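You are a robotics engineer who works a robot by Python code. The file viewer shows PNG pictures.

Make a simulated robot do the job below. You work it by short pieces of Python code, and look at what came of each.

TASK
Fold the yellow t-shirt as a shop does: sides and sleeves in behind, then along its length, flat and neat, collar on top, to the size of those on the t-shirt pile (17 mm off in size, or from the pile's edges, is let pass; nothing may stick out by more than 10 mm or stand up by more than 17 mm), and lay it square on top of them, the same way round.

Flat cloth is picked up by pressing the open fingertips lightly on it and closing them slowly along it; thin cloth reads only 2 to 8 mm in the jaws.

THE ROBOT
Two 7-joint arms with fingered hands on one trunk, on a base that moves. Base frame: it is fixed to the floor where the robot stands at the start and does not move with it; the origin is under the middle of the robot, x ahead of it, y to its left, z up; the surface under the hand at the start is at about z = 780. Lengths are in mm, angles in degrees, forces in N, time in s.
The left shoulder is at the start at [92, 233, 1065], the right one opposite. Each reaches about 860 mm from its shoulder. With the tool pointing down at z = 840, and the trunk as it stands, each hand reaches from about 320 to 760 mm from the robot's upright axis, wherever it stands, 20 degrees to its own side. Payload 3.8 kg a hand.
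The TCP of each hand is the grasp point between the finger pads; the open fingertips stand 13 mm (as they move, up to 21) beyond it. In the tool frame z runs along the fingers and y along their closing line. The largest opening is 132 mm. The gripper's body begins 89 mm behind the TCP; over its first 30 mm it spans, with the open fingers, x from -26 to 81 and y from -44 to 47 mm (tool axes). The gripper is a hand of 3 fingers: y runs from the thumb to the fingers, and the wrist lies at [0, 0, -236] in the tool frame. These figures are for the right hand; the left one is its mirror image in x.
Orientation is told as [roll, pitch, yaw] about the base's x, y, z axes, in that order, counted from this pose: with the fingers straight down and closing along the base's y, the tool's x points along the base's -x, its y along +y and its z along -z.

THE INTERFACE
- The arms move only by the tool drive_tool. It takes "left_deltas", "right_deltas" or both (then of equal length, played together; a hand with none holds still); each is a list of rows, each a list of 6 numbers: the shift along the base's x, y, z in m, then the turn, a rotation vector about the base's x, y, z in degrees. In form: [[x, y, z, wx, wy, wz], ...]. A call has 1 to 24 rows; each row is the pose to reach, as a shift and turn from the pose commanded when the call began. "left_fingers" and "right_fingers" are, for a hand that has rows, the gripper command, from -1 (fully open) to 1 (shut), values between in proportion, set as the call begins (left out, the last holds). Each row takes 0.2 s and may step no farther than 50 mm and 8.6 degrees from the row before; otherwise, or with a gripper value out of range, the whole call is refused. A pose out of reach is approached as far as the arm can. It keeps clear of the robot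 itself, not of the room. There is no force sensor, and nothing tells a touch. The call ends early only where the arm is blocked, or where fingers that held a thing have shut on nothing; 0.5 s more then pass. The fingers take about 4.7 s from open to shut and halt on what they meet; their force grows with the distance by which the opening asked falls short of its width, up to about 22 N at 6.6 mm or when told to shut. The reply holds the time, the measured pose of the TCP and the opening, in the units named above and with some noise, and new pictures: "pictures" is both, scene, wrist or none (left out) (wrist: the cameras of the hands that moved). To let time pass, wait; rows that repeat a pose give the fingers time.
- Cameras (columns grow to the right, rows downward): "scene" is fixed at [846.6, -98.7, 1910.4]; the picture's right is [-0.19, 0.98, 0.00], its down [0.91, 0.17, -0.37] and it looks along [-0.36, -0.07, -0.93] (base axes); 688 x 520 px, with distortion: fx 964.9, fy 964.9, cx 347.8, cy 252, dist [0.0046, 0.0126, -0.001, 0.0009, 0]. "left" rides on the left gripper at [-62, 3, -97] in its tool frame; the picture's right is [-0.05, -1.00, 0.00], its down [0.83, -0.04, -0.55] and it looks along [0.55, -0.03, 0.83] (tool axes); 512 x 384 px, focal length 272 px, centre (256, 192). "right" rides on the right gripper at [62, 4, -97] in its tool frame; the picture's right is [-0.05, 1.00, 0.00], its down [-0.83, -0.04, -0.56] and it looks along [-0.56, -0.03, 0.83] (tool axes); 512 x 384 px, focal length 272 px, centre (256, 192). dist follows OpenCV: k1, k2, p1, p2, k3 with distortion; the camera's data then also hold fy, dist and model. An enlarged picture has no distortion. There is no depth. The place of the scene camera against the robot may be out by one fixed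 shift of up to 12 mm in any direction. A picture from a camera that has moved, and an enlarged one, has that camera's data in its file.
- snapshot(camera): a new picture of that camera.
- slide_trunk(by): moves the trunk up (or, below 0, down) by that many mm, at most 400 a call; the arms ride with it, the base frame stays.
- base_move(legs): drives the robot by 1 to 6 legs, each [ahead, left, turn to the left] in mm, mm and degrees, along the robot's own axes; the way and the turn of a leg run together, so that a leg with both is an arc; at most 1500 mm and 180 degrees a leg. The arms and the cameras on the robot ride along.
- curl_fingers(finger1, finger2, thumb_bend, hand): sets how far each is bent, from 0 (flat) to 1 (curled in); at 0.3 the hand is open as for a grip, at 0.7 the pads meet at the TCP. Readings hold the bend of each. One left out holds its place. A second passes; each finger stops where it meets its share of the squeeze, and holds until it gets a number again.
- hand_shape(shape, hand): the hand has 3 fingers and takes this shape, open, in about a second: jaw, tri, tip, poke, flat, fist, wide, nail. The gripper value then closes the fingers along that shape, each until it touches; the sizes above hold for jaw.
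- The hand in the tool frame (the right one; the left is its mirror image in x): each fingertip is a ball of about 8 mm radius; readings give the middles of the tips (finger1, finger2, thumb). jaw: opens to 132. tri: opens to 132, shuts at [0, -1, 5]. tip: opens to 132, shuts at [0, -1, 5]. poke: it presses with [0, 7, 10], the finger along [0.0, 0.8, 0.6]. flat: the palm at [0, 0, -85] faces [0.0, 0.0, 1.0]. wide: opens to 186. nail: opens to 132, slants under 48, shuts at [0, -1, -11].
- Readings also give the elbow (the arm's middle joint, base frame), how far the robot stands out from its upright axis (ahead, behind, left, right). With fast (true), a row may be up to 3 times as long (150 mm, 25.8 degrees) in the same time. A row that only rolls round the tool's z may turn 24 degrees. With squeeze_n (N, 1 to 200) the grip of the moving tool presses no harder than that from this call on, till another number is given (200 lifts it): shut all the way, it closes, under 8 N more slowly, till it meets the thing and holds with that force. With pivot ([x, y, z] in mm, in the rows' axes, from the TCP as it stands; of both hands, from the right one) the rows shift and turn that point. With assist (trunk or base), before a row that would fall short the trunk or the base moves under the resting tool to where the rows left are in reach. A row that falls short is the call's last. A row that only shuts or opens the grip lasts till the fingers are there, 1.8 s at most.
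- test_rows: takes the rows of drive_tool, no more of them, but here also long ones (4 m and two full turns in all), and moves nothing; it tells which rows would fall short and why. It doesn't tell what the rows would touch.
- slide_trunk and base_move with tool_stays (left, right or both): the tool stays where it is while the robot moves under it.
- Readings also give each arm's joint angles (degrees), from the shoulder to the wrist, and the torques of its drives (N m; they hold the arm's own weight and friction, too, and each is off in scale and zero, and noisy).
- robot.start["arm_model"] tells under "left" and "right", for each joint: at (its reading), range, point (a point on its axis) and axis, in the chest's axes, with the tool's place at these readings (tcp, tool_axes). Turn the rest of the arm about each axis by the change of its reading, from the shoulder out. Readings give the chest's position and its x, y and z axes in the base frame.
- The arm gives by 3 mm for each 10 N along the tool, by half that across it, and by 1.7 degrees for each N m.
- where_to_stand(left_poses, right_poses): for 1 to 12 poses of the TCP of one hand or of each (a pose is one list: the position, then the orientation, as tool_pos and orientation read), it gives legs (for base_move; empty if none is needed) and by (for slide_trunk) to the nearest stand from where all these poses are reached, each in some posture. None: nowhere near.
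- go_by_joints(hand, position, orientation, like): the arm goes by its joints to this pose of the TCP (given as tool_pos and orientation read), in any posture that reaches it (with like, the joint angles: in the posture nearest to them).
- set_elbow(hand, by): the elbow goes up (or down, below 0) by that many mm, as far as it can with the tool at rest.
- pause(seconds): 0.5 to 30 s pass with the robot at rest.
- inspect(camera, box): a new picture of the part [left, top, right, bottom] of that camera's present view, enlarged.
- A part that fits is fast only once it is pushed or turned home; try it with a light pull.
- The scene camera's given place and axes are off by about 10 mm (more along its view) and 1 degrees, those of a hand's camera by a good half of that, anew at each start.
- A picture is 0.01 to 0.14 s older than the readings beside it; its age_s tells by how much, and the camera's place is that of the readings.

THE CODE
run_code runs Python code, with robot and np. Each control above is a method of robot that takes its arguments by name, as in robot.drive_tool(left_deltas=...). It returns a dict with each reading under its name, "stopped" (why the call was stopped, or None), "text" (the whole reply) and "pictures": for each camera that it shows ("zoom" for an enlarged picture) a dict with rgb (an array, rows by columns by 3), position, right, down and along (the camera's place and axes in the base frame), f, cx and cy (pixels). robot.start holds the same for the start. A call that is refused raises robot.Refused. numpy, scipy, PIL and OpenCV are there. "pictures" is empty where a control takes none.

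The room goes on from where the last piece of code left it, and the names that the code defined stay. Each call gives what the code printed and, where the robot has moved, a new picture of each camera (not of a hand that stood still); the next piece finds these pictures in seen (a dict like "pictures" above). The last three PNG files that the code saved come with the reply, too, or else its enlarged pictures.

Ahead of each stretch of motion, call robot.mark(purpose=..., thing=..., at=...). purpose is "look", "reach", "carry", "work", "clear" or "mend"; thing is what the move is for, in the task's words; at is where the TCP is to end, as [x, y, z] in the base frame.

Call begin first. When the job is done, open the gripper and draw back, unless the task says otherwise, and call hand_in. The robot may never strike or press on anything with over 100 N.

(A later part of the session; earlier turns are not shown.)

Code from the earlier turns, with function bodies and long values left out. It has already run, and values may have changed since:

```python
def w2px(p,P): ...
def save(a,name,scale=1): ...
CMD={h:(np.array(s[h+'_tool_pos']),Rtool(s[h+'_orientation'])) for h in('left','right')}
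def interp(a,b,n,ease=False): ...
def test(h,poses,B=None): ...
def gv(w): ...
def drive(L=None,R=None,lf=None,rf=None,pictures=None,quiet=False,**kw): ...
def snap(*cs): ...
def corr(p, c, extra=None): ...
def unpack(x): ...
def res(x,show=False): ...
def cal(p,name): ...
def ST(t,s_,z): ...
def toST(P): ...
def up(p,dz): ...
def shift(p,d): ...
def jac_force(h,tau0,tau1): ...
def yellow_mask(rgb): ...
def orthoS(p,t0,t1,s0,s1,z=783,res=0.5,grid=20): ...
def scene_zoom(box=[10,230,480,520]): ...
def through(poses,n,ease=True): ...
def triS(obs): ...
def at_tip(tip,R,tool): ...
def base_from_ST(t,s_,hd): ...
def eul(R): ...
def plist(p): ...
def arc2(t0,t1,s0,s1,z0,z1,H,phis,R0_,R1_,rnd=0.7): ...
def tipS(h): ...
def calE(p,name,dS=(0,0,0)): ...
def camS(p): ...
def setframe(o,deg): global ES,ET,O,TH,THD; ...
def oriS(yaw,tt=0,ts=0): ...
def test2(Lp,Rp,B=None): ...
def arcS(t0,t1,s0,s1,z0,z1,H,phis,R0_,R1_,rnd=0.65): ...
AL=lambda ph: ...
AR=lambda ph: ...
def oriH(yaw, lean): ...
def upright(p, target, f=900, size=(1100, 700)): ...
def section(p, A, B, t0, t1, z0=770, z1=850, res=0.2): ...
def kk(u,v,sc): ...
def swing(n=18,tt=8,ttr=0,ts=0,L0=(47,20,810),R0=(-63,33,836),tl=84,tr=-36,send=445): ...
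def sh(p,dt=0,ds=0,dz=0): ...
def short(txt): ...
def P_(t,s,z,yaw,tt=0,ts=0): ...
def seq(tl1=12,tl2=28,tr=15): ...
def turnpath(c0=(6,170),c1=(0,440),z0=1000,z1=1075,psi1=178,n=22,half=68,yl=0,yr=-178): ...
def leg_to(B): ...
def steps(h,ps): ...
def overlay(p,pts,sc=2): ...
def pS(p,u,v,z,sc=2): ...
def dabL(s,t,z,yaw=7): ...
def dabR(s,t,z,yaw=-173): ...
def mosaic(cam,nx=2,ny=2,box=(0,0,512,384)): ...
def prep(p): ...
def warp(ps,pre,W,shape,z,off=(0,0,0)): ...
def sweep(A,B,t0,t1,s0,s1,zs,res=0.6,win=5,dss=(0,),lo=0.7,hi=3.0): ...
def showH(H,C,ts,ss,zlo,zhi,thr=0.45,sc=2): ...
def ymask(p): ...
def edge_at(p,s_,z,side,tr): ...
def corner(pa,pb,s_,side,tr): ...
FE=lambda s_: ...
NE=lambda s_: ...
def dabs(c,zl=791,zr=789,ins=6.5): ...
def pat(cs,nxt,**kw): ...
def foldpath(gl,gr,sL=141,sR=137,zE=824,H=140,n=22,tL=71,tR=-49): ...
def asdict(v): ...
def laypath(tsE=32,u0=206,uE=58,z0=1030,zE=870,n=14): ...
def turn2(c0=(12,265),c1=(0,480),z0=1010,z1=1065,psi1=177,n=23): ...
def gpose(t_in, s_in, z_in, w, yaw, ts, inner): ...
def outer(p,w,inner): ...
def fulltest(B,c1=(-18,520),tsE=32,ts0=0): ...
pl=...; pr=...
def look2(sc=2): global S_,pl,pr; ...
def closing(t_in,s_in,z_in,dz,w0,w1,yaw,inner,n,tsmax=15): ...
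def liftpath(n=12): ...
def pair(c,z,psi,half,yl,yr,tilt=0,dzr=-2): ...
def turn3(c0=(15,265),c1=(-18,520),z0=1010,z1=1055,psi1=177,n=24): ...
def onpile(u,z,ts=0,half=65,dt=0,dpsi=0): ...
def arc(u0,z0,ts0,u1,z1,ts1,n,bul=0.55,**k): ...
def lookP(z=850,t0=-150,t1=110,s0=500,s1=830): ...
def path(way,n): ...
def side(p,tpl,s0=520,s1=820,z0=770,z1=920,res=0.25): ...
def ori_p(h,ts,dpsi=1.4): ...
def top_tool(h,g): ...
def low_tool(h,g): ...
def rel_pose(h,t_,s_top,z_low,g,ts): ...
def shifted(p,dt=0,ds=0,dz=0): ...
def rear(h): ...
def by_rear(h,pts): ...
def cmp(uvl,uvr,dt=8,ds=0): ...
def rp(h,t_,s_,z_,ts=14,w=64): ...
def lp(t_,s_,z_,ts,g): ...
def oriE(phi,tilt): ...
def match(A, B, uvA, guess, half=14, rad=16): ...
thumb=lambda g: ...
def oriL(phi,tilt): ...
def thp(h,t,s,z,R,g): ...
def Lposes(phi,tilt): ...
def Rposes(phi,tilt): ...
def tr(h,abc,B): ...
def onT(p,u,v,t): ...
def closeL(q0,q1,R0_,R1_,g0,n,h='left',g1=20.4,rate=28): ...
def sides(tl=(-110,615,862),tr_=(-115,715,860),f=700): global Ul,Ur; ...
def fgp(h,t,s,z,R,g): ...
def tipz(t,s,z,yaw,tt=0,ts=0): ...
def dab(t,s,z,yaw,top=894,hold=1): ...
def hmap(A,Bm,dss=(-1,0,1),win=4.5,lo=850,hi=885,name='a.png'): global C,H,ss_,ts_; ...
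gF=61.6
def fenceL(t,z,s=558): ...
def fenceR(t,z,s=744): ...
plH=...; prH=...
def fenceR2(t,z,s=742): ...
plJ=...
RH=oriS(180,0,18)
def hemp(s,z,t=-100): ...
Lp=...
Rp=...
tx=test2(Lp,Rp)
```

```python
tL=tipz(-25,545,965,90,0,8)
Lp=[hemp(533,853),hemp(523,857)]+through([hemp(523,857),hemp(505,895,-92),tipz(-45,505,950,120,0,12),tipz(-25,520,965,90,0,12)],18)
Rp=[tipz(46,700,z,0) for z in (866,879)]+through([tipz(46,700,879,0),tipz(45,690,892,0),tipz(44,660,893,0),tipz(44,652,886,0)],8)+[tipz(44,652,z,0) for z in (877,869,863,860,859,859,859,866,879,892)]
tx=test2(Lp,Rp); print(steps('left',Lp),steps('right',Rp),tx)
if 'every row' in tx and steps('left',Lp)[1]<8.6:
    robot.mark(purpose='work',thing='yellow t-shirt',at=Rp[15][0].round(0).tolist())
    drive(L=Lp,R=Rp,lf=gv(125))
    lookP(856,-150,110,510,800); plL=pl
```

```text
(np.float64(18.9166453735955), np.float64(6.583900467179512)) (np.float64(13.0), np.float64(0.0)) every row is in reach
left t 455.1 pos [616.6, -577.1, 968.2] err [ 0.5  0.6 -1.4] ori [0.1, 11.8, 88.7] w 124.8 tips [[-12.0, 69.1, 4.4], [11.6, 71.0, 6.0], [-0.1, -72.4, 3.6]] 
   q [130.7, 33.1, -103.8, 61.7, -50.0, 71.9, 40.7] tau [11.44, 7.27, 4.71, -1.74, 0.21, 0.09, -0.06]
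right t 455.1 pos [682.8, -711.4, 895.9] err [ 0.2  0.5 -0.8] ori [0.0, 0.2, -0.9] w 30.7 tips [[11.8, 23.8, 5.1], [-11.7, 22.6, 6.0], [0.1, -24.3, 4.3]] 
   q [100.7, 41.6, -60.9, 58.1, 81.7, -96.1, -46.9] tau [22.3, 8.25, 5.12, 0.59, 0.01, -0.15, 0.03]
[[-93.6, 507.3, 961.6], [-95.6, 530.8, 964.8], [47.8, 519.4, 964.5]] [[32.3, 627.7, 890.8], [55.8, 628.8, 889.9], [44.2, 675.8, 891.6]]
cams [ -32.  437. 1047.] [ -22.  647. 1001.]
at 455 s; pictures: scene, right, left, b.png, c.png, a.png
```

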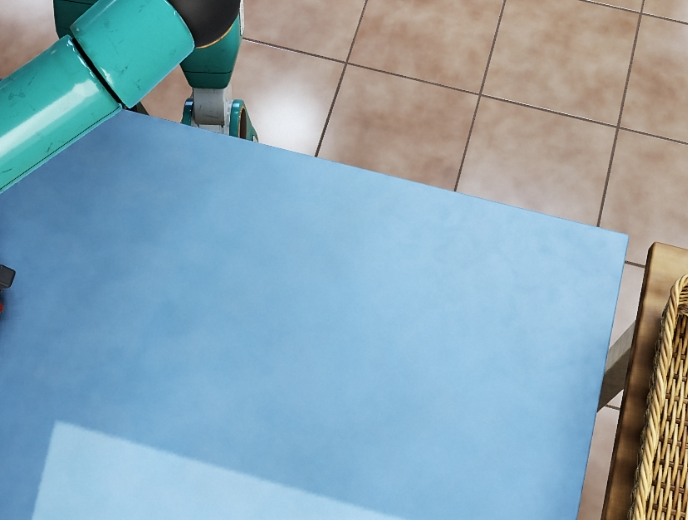

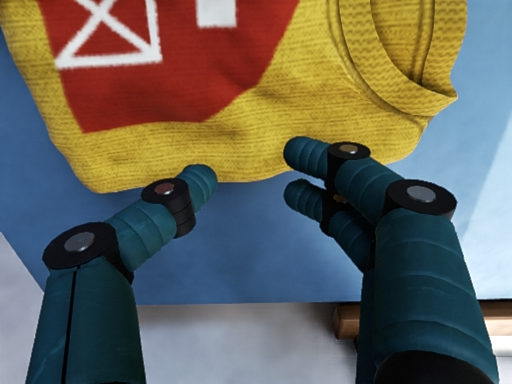

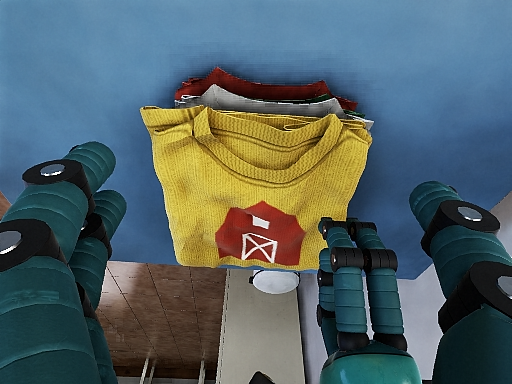

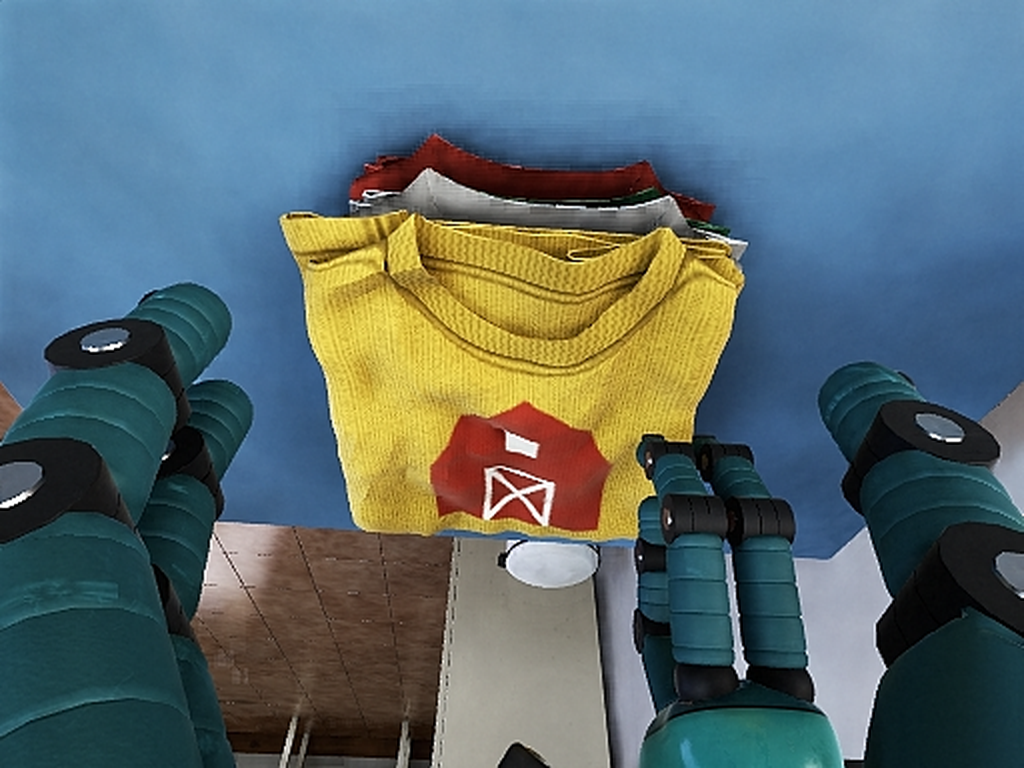

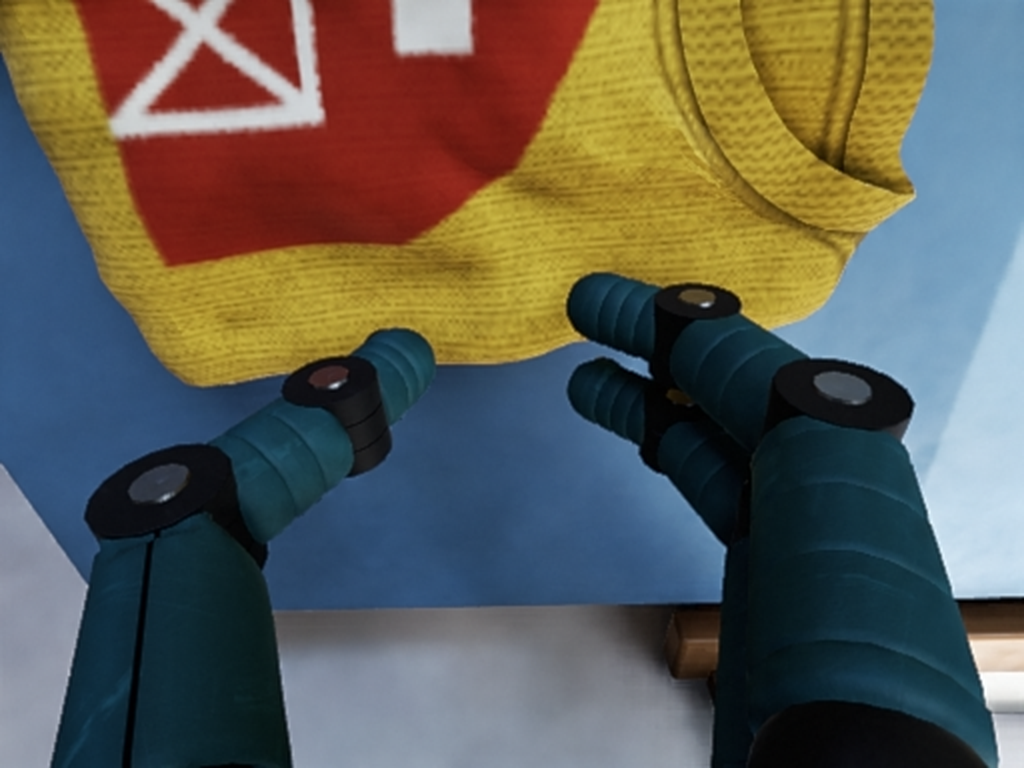

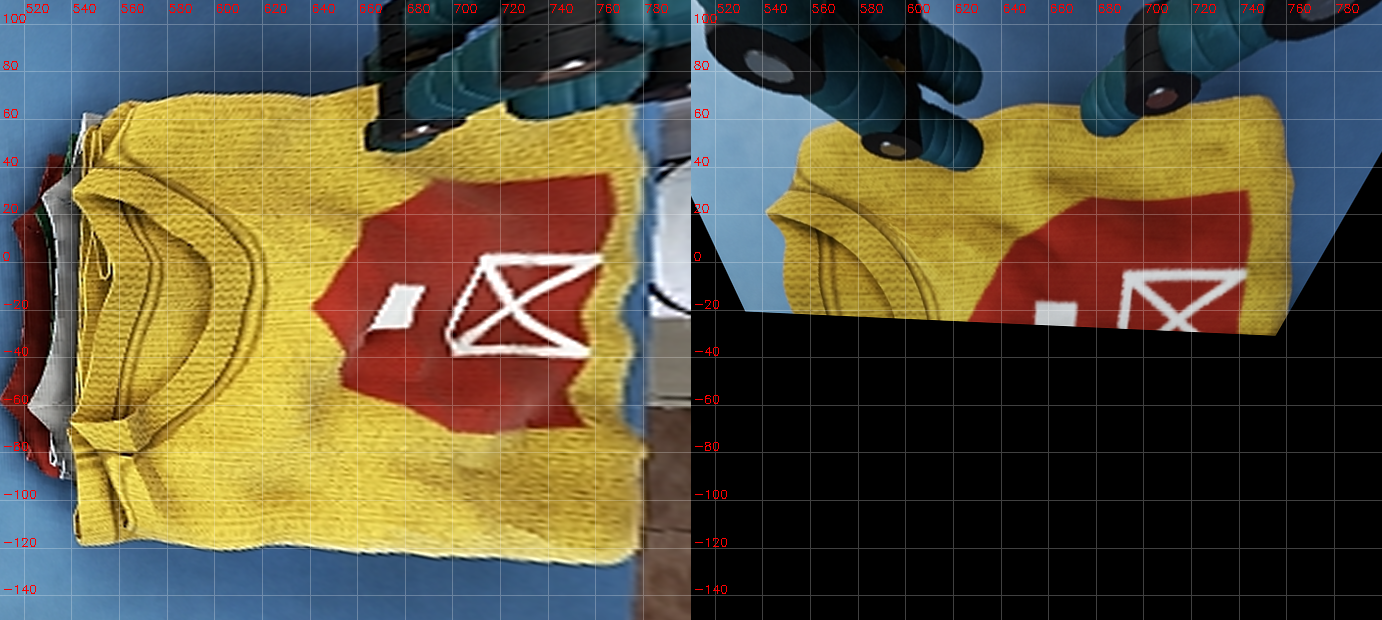

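```python
z=robot.inspect(camera='left',box=[130,60,270,165])['pictures']['zoom']; zA=cal(z,'left'); save(zA['rgb'][::-1,::-1],'a.png',2)
z=robot.inspect(camera='left',box=[255,65,395,170])['pictures']['zoom']; zB=cal(z,'left'); save(zB['rgb'][::-1,::-1],'b.png',2)
MA=mosaic('left',3,3,(130,85,385,280))
```

```text
at 455 s; pictures: a.png, b.png
```

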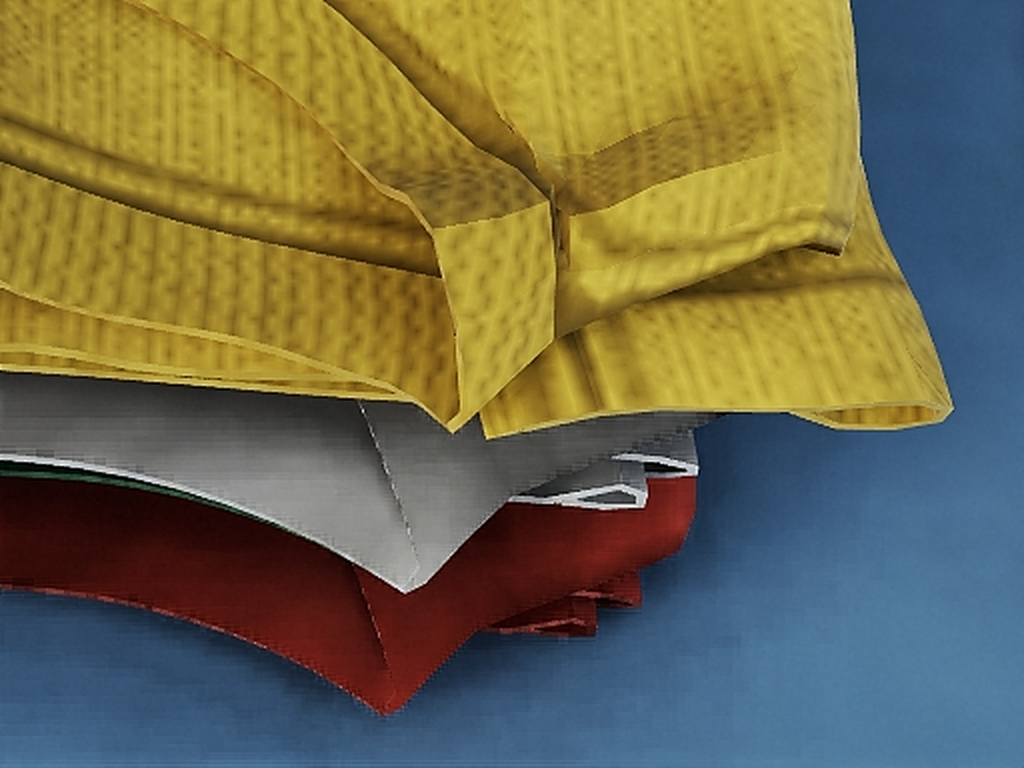

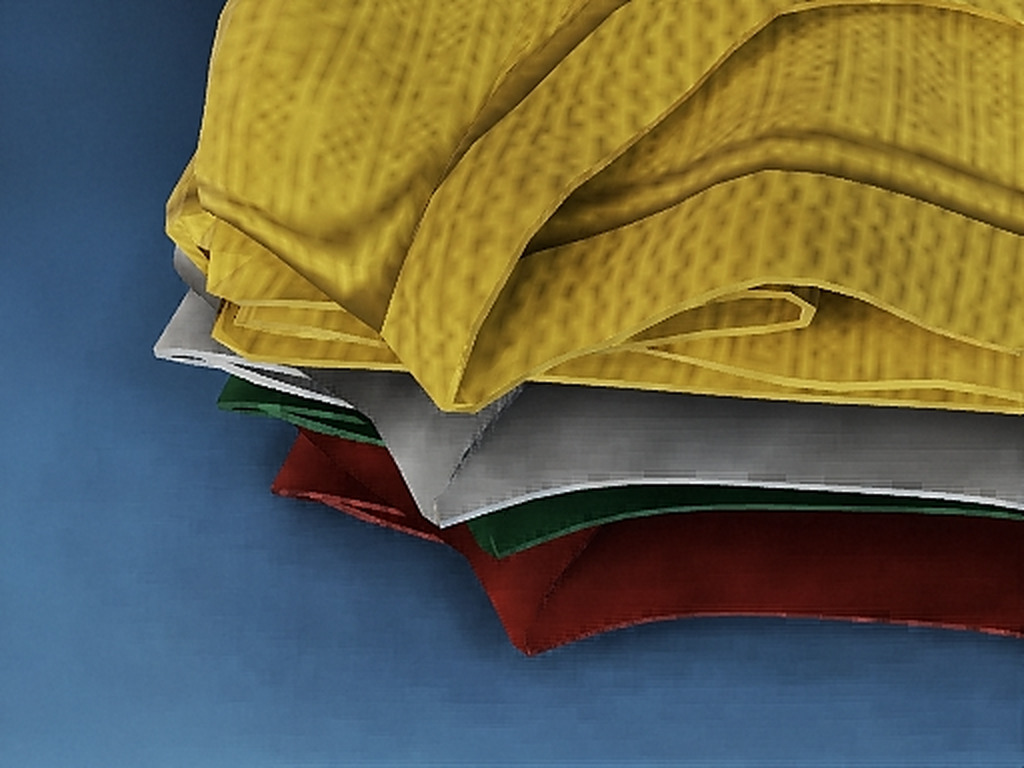

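```python
R1=through([CMD['right'],tipz(-20,655,900,0),tipz(-90,655,899,0),tipz(-99,655,889,0)],8)+[tipz(-99,655,z,0) for z in (878,869,863,860,859,859,866,879,890)]
R2=[tipz(-99,672,895,0),tipz(-99,700,895,0),tipz(-99,711,888,0)]+[tipz(-99,712,z,0) for z in (877,868,862,859,858,858,866,880)]+through([tipz(-99,712,880,0),tipz(-98,730,915,0),tipz(-90,800,955,0)],8)
tx=test('right',R1); tx2=test('right',[R1[-1]]+R2); print(short(tx),short(tx2),steps('right',R1))
if 'every row' in tx and 'every row' in tx2:
    robot.mark(purpose='work',thing='yellow t-shirt',at=R2[8][0].round(0).tolist())
    drive(R=R1); drive(R=R2)
    lookP(860,-150,110,510,800); plM,prM=pl,pr
    MA=mosaic('left',3,3,(130,85,385,280))
    zA=cal(robot.inspect(camera='left',box=[130,60,270,165])['pictures']['zoom'],'left'); zB=cal(robot.inspect(camera='left',box=[255,65,395,170])['pictures']['zoom'],'left')
```

```text
every row is in reach
right fingertips at the last pose, as now bent (base frame): [[529.0, -689.0, 889.0], [553.0, -689.0, 888.0], [540.0, -736.0, 890.0]] every row is in reach
right fingertips at the last pose, as now bent (base frame): [[535.0, -834.0, 954.0], [559.0, -834.0, 953.0], [546.0, -881.0, 955.0]] (np.float64(23.975895300835447), np.float64(0.0))
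right t 458.7 pos [539.8, -711.4, 893.8] err [ 0.3  0.8 -0.9] ori [0.0, -0.1, -0.9] w 31.5 tips [[11.8, 23.8, 5.1], [-11.6, 22.6, 5.3], [0.1, -24.3, 4.3]] 
   q [90.8, 56.3, -56.5, 103.1, 85.5, -98.4, -18.7] tau [18.24, 8.21, 6.11, -0.11, 0.17, -0.24, 0.04]
right t 462.9 pos [546.1, -856.9, 958.8] err [ 0.3  0.4 -0.9] ori [0.2, 0.0, -0.9] w 28.6 tips [[11.8, 23.8, 5.1], [-11.8, 23.0, 6.6], [0.4, -24.2, 4.8]] 
   q [87.3, 77.9, -48.5, 103.9, 95.1, -100.8, -36.6] tau [14.25, 10.03, 5.85, -0.59, 0.04, 0.0, -0.02]
[[-93.9, 507.8, 962.3], [-95.9, 531.2, 965.6], [47.6, 519.6, 965.3]] [[-101.5, 775.8, 953.8], [-77.9, 776.5, 952.3], [-90.0, 823.7, 953.9]]
cams [ -32.  437. 1047.] [-156.  796. 1064.]
at 463 s; pictures: scene, right, b.png, c.png, a.png
```

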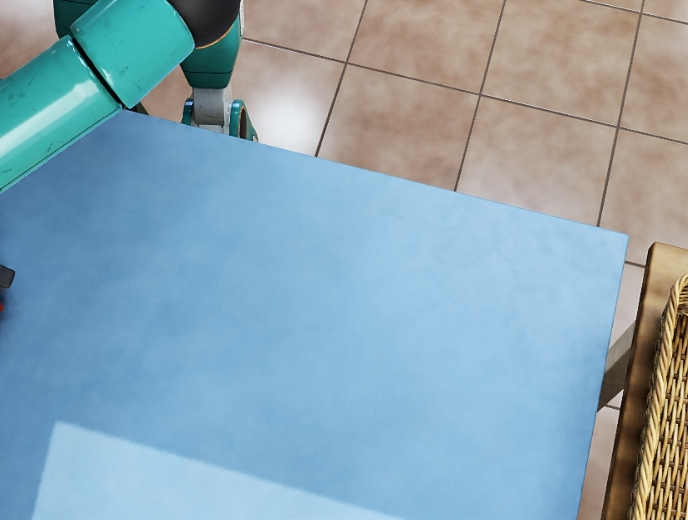

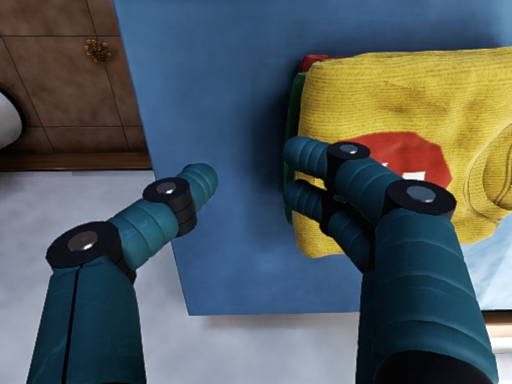

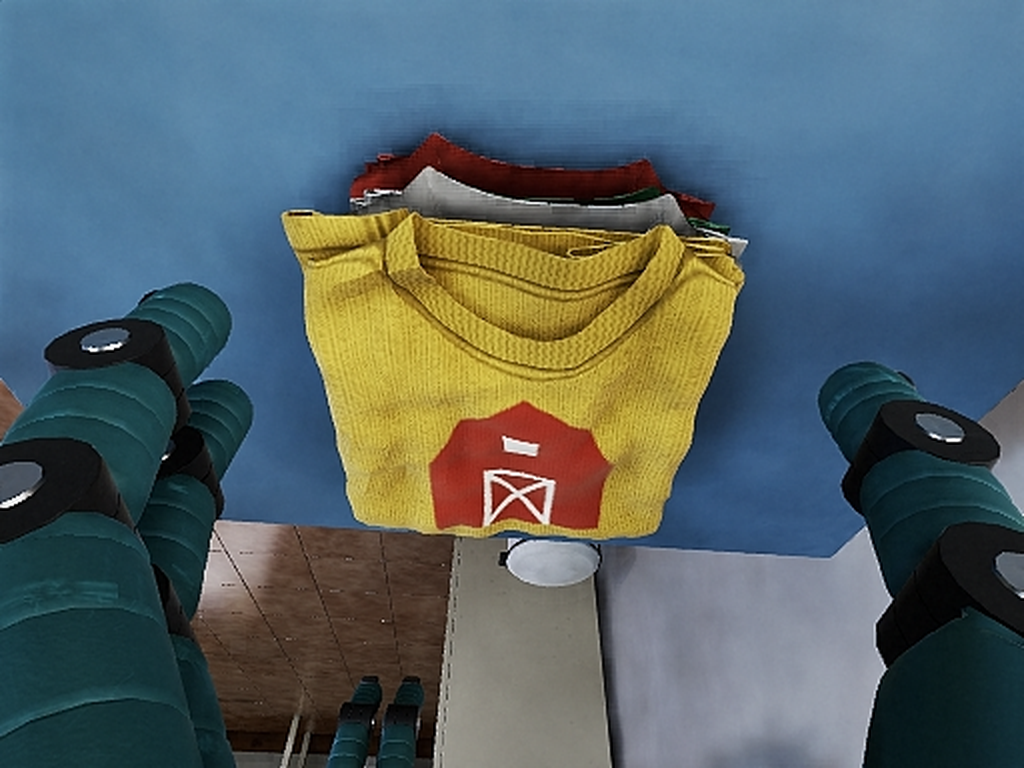

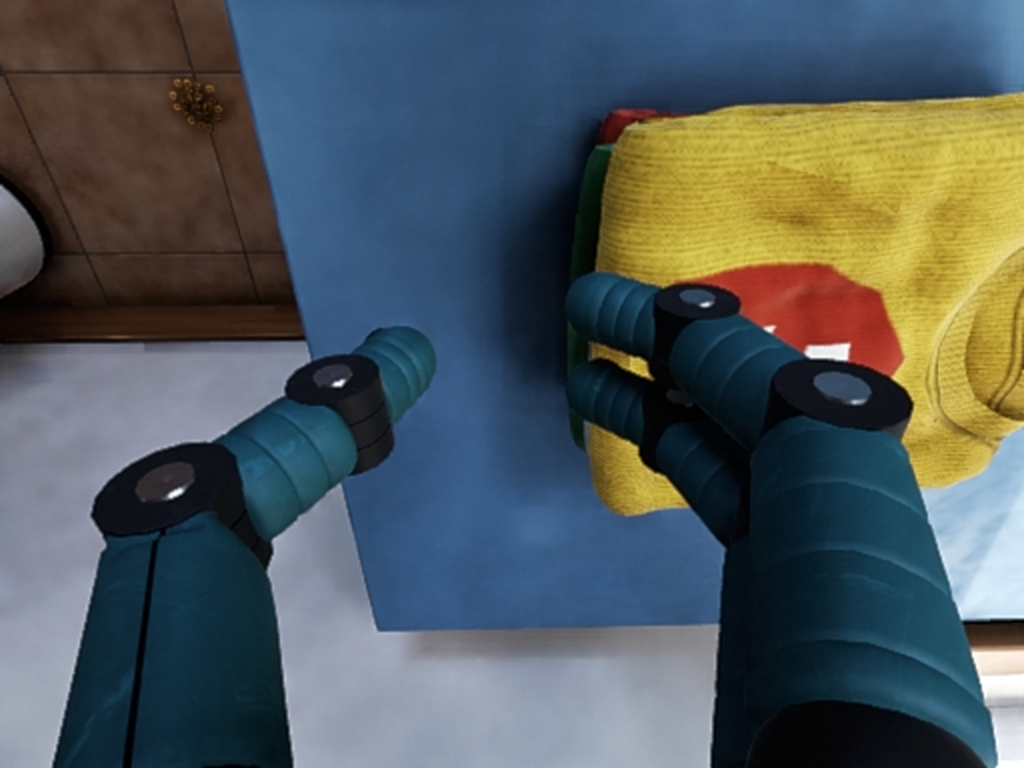

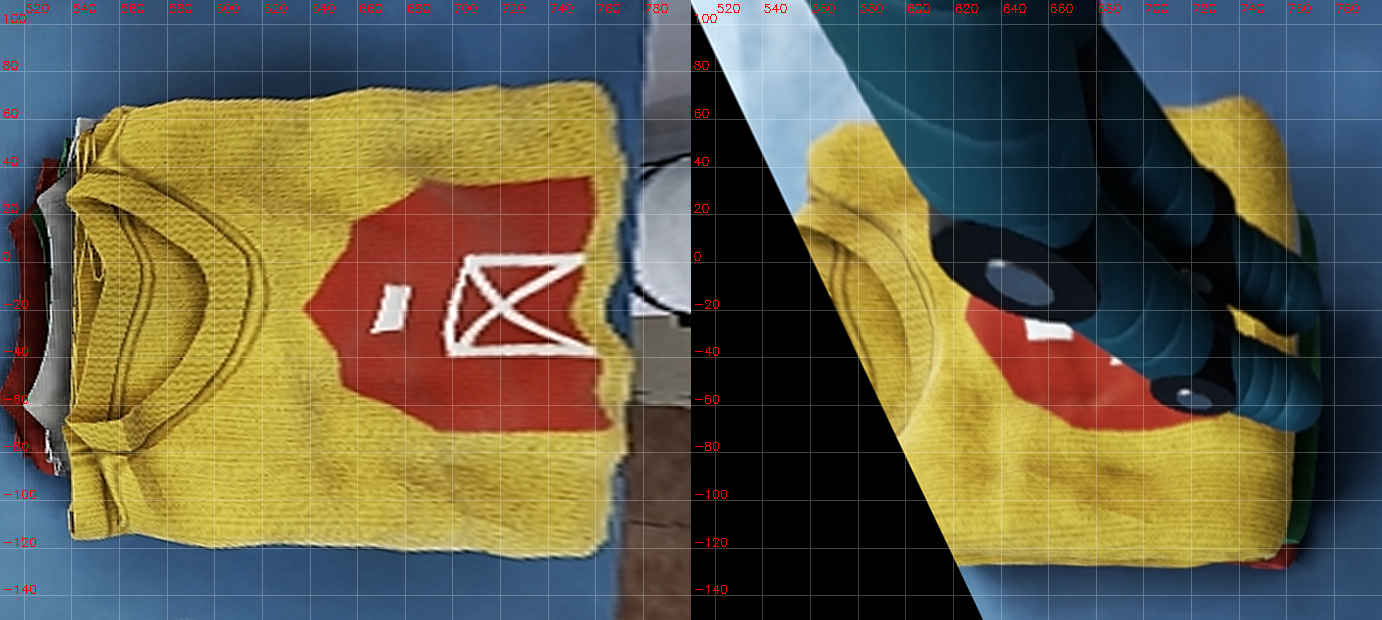

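```python
tL=tipz(-32,590,965,90,0,3)
Lp=interp(CMD['left'],tL,7,True)
tx=test('left',Lp); print(short(tx))
if 'every row' in tx:
    robot.mark(purpose='look',thing='yellow t-shirt',at=tL[0].round(0).tolist())
    drive(L=Lp); look2(); plN=pl
    MB=mosaic('left',3,3,(110,0,430,270))
    hmap(MA,MB,dss=(0,))
    save(orthoS(plN,-150,110,510,790,z=862,res=0.25),'c.png')
    print(np.r_[toST(pl['position']),pl['position'][2]].round(0))
```

```text
every row is in reach
left fingertips at the last pose, as now bent (base frame): [[539.0, -635.0, 963.0], [537.0, -659.0, 964.0], [681.0, -650.0, 965.0]]
left t 464.7 pos [608.7, -647.5, 969.4] err [ 0.9  0.7 -0.3] ori [0.0, 3.2, 88.7] w 124.8 tips [[-12.0, 69.1, 4.4], [11.6, 71.0, 6.0], [-0.1, -72.4, 3.6]] 
   q [133.4, 16.2, -105.0, 45.8, -51.2, 80.3, 44.5] tau [11.21, 9.97, 3.01, -1.35, -0.04, 0.0, -0.06]
[[-100.2, 577.0, 964.3], [-102.1, 600.7, 964.1], [41.3, 589.3, 965.8]] [[-101.6, 775.0, 953.7], [-78.0, 775.7, 952.2], [-90.0, 822.9, 954.0]]
[0.555]
percentiles [858. 866. 871. 874. 877. 886.]
[ -38.  520. 1059.]
at 465 s; pictures: scene, left, b.png, a.png, c.png
```

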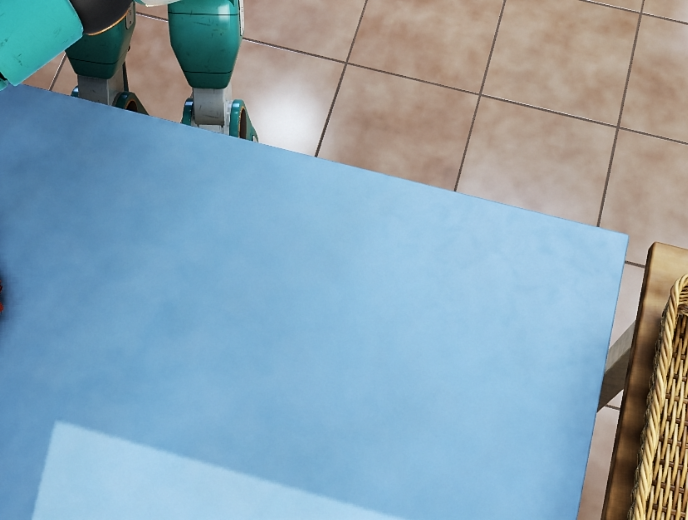

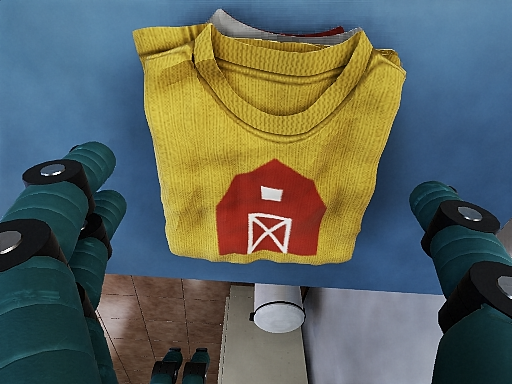

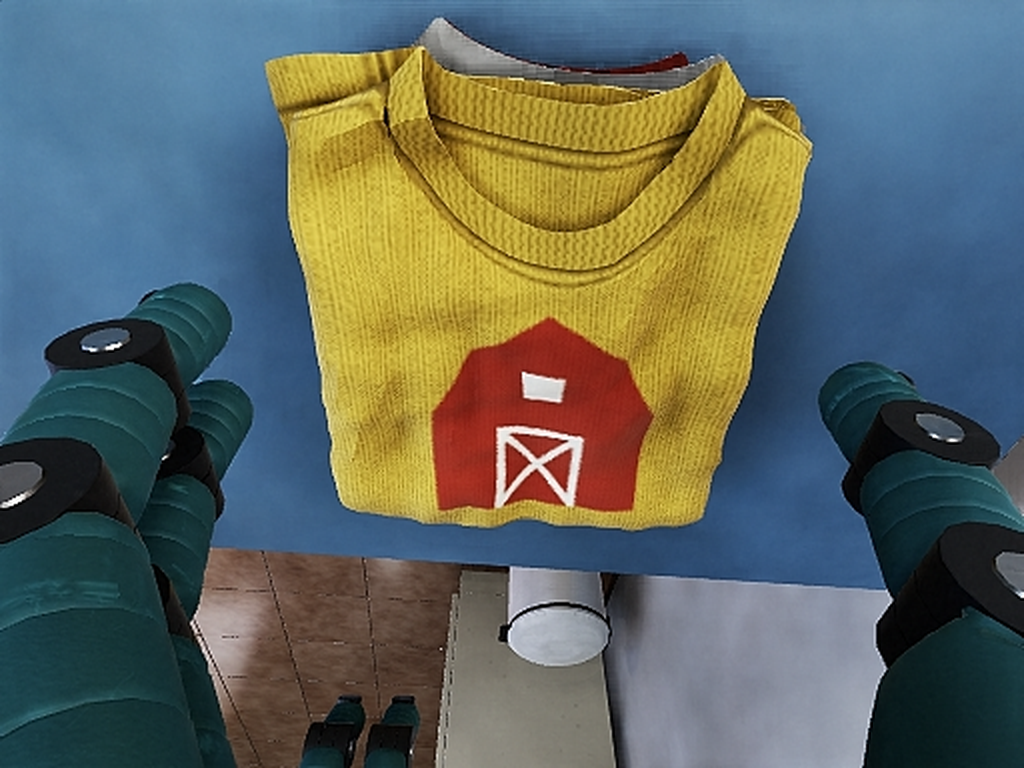

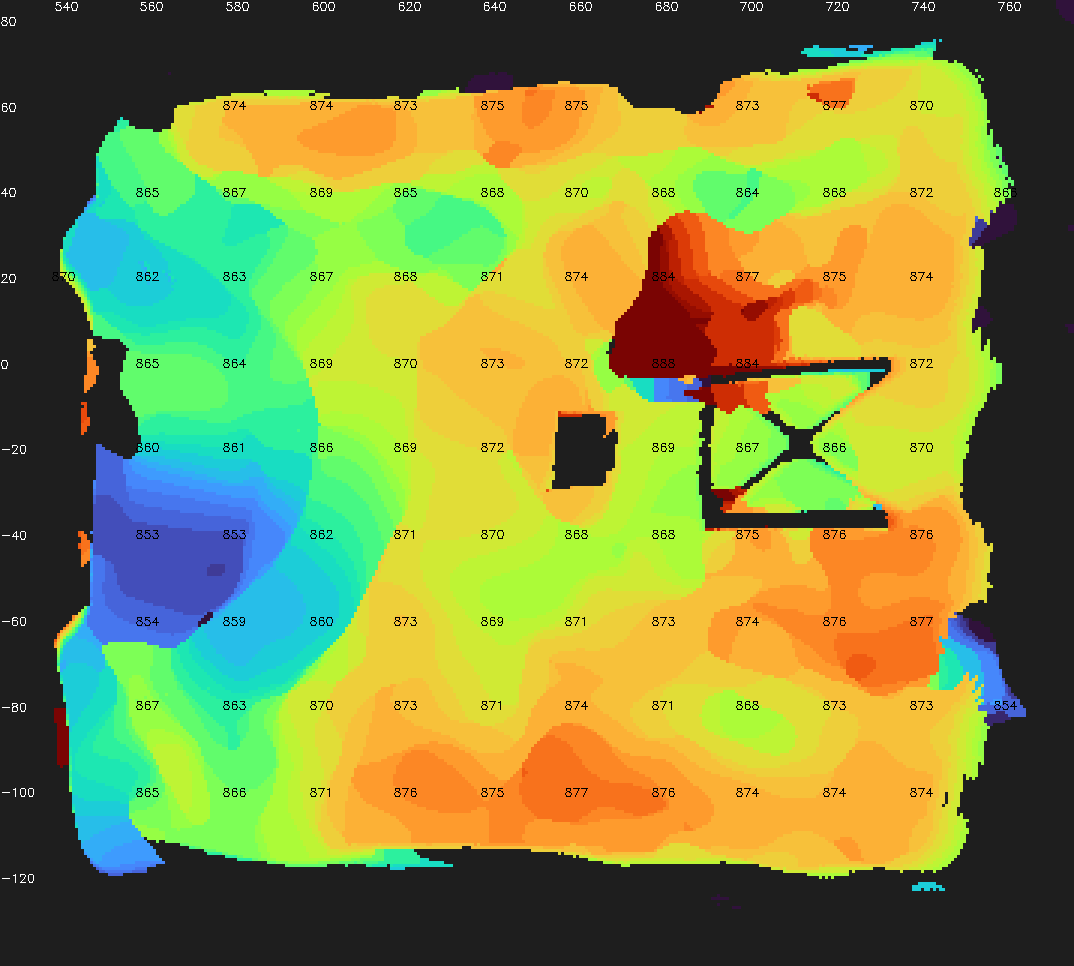

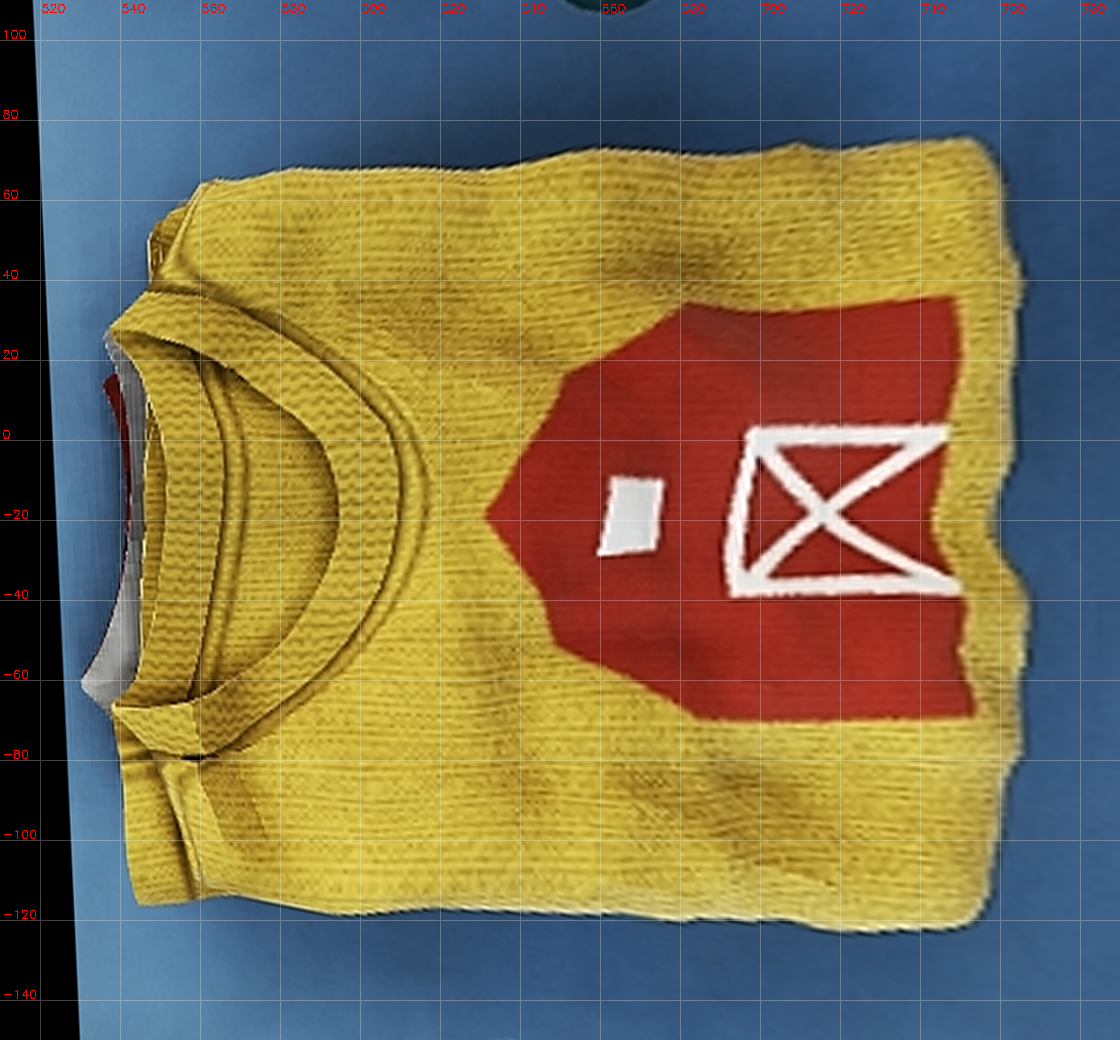

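```python
def best(ps,X):
    b=None
    for p in ps:
        uv,d=w2px(p,X); u,v=uv[0]; m=min(u,511-u,v,383-v)
        if b is None or m>b[0]: b=(m,p)
    return b[1]
tiles=[]
for (t,s) in [(15,680),(-60,725),(-95,660)]:
    X=ST(t,s,872); row=[]
    for ps in (MA,MB):
        p=best(ps,X); row.append(orthoS(p,t-28,t+28,s-35,s+35,z=872,res=0.14,grid=10))
    tiles.append(np.vstack(row))
save(np.hstack(tiles),'a.png')
for nm,a,b in [('door far front',(554,478),(582,437)),('door near front',(486,469),(498,427)),('print far corner',(611,467),(654,414)),('roof far',(592,431),(626,361)),('roof top',(526,401),(550,317)),
               ('yellow near tip',(412,209),(421,46)),('yellow far tip',(666,225),(725,57)),('white near tip',(428,166),(441,17)),('red far tip',(647,158),(683,52)),('hem near corner',(281,212),(265,61))]:
    print(nm,triS([(plM,*kk(*a,2)),(plN,*kk(*b,2))]))
```

```text
door far front (array([  0.9, 690.4, 869.1]), [[0.3, 0.1], [-0.3, -0.1]])
door near front (array([-38.1, 689.8, 864.9]), [[-0.2, -0.0], [0.2, 0.0]])
print far corner (array([ 29. , 669.4, 875.7]), [[0.5, 0.2], [-0.7, -0.2]])
roof far (array([ 14.6, 645.5, 871.1]), [[-0.6, -0.2], [0.7, 0.2]])
roof top (array([-19.3, 626.5, 870.3]), [[-0.1, -0.0], [0.2, 0.0]])
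yellow near tip (array([-67.7, 538.4, 855.7]), [[0.2, 0.0], [-0.2, -0.0]])
yellow far tip (array([ 27.4, 536.4, 862.4]), [[0.3, 0.1], [-0.3, -0.0]])
white near tip (array([-63.8, 531.5, 833.1]), [[0.4, 0.0], [-0.5, -0.1]])
red far tip (array([ 33.3, 541.4, 790.4]), [[0.4, 0.1], [-0.4, -0.1]])
hem near corner (array([-120.7,  545.6,  849.5]), [[0.1, -0.0], [-0.1, -0.0]])
at 465 s; pictures: a.png
```

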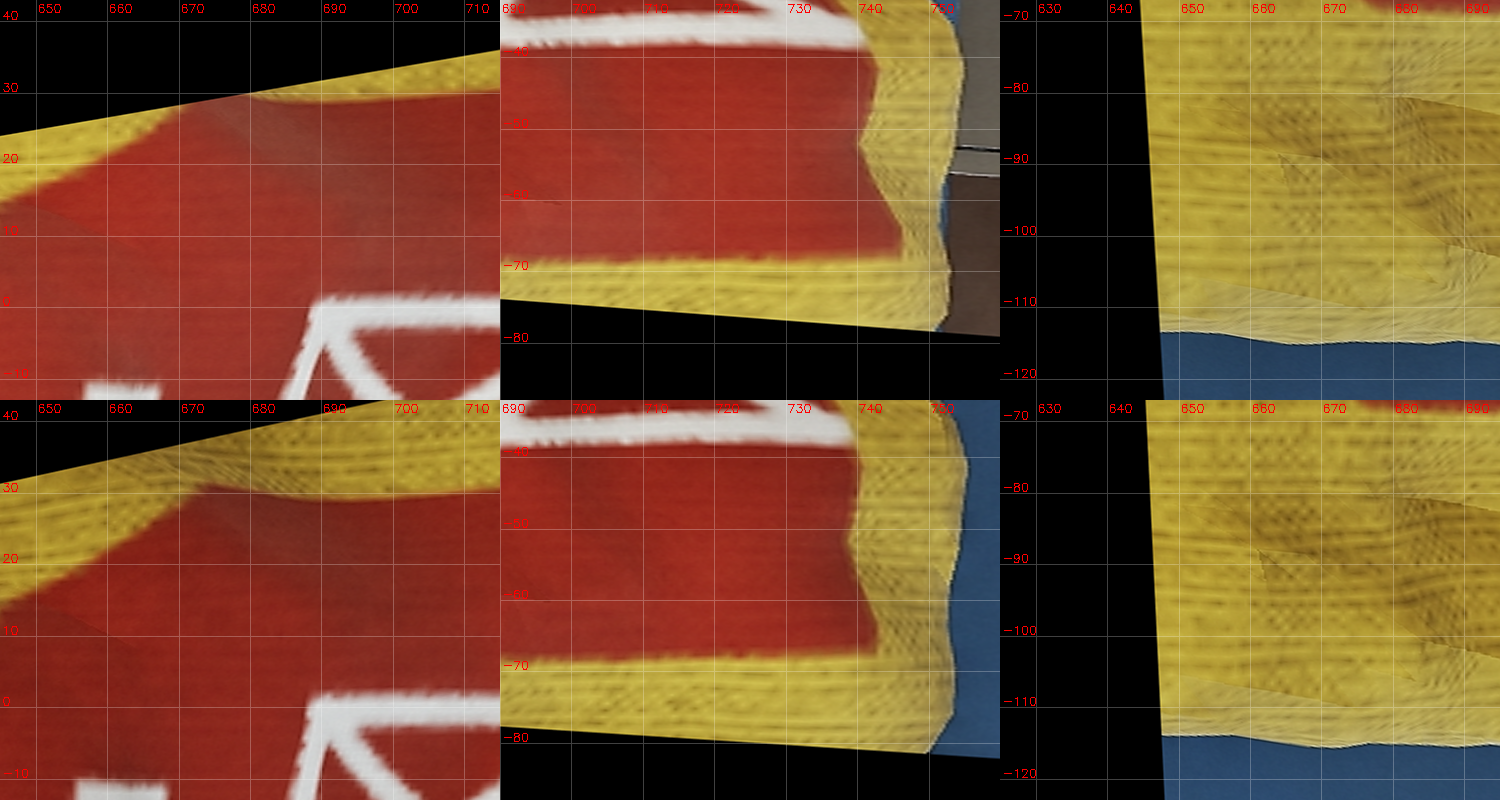

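```python
RN=oriS(90,12,0); gN=141.6
def nl(t,z,s=559): return fgp('left',t,s,z,RN,gN)
RF=oriS(-18); gE_=47.3
def nr(t,z,s=742): return thp('right',t,s,z,RF,gE_)
Lp=through([CMD['left'],nl(-130,920,565),nl(-139,880),nl(-139,851)],11)+[nl(t,850.5) for t in (-133,-127,-122,-118,-115,-114,-114,-114)]
Rp=through([CMD['right'],nr(20,940,775),nr(78,897,745),nr(81,859)],11)+[nr(t,858) for t in (76,71,67,63.5,61,60,60,60)]
tx=test2(Lp,Rp); print(steps('left',Lp),steps('right',Rp),tx)
for p,g in ((Lp[-1],gN),(Rp[-1],gE_)):
    print([np.r_[toST(p[0]+p[1]@q),(p[0]+p[1]@q)[2]].round(0).tolist() for q in ([12,g/2,5],[-12,g/2,5],[0,-g/2,4.5])])
if 'every row' in tx:
    robot.mark(purpose='work',thing='yellow t-shirt',at=Lp[-1][0].round(0).tolist())
    drive(L=Lp,R=Rp); look2()
```

```text
(np.float64(18.02648801909272), np.float64(2.4529371953367107)) (np.float64(35.555188999337744), np.float64(3.285600554928938)) every row is in reach
[[-114.0, 571.0, 850.0], [-114.0, 547.0, 850.0], [24.0, 559.0, 880.0]]
[[63.0, 693.0, 858.0], [86.0, 701.0, 858.0], [60.0, 742.0, 858.0]]
left t 468.5 pos [595.3, -616.8, 869.3] err [ 0.7  0.4 -0.6] ori [-11.8, 0.2, 88.8] w 125.1 tips [[-12.0, 69.1, 4.4], [11.7, 70.9, 4.8], [-0.1, -72.4, 3.6]] 
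   q [133.9, 22.5, -116.7, 75.3, -65.6, 53.8, 64.4] tau [11.13, 7.47, 4.21, -1.81, -0.22, -0.09, -0.06]
right t 468.5 pos [705.7, -779.9, 861.8] err [ 1.1 -0.  -0.7] ori [0.1, 0.0, -18.9] w 28.6 tips [[11.8, 23.8, 5.1], [-11.8, 23.0, 6.6], [0.4, -24.2, 4.8]] 
   q [96.7, 44.9, -60.5, 52.3, 80.3, -92.3, -39.1] tau [22.25, 8.52, 4.7, 0.55, 0.05, -0.15, -0.03]
[[-111.8, 546.5, 850.8], [-113.5, 570.2, 850.1], [26.5, 558.5, 880.6]] [[64.5, 693.2, 856.7], [86.7, 701.2, 855.2], [60.7, 742.4, 857.0]]
at 469 s; pictures: scene, right, left, b.png, c.png
```

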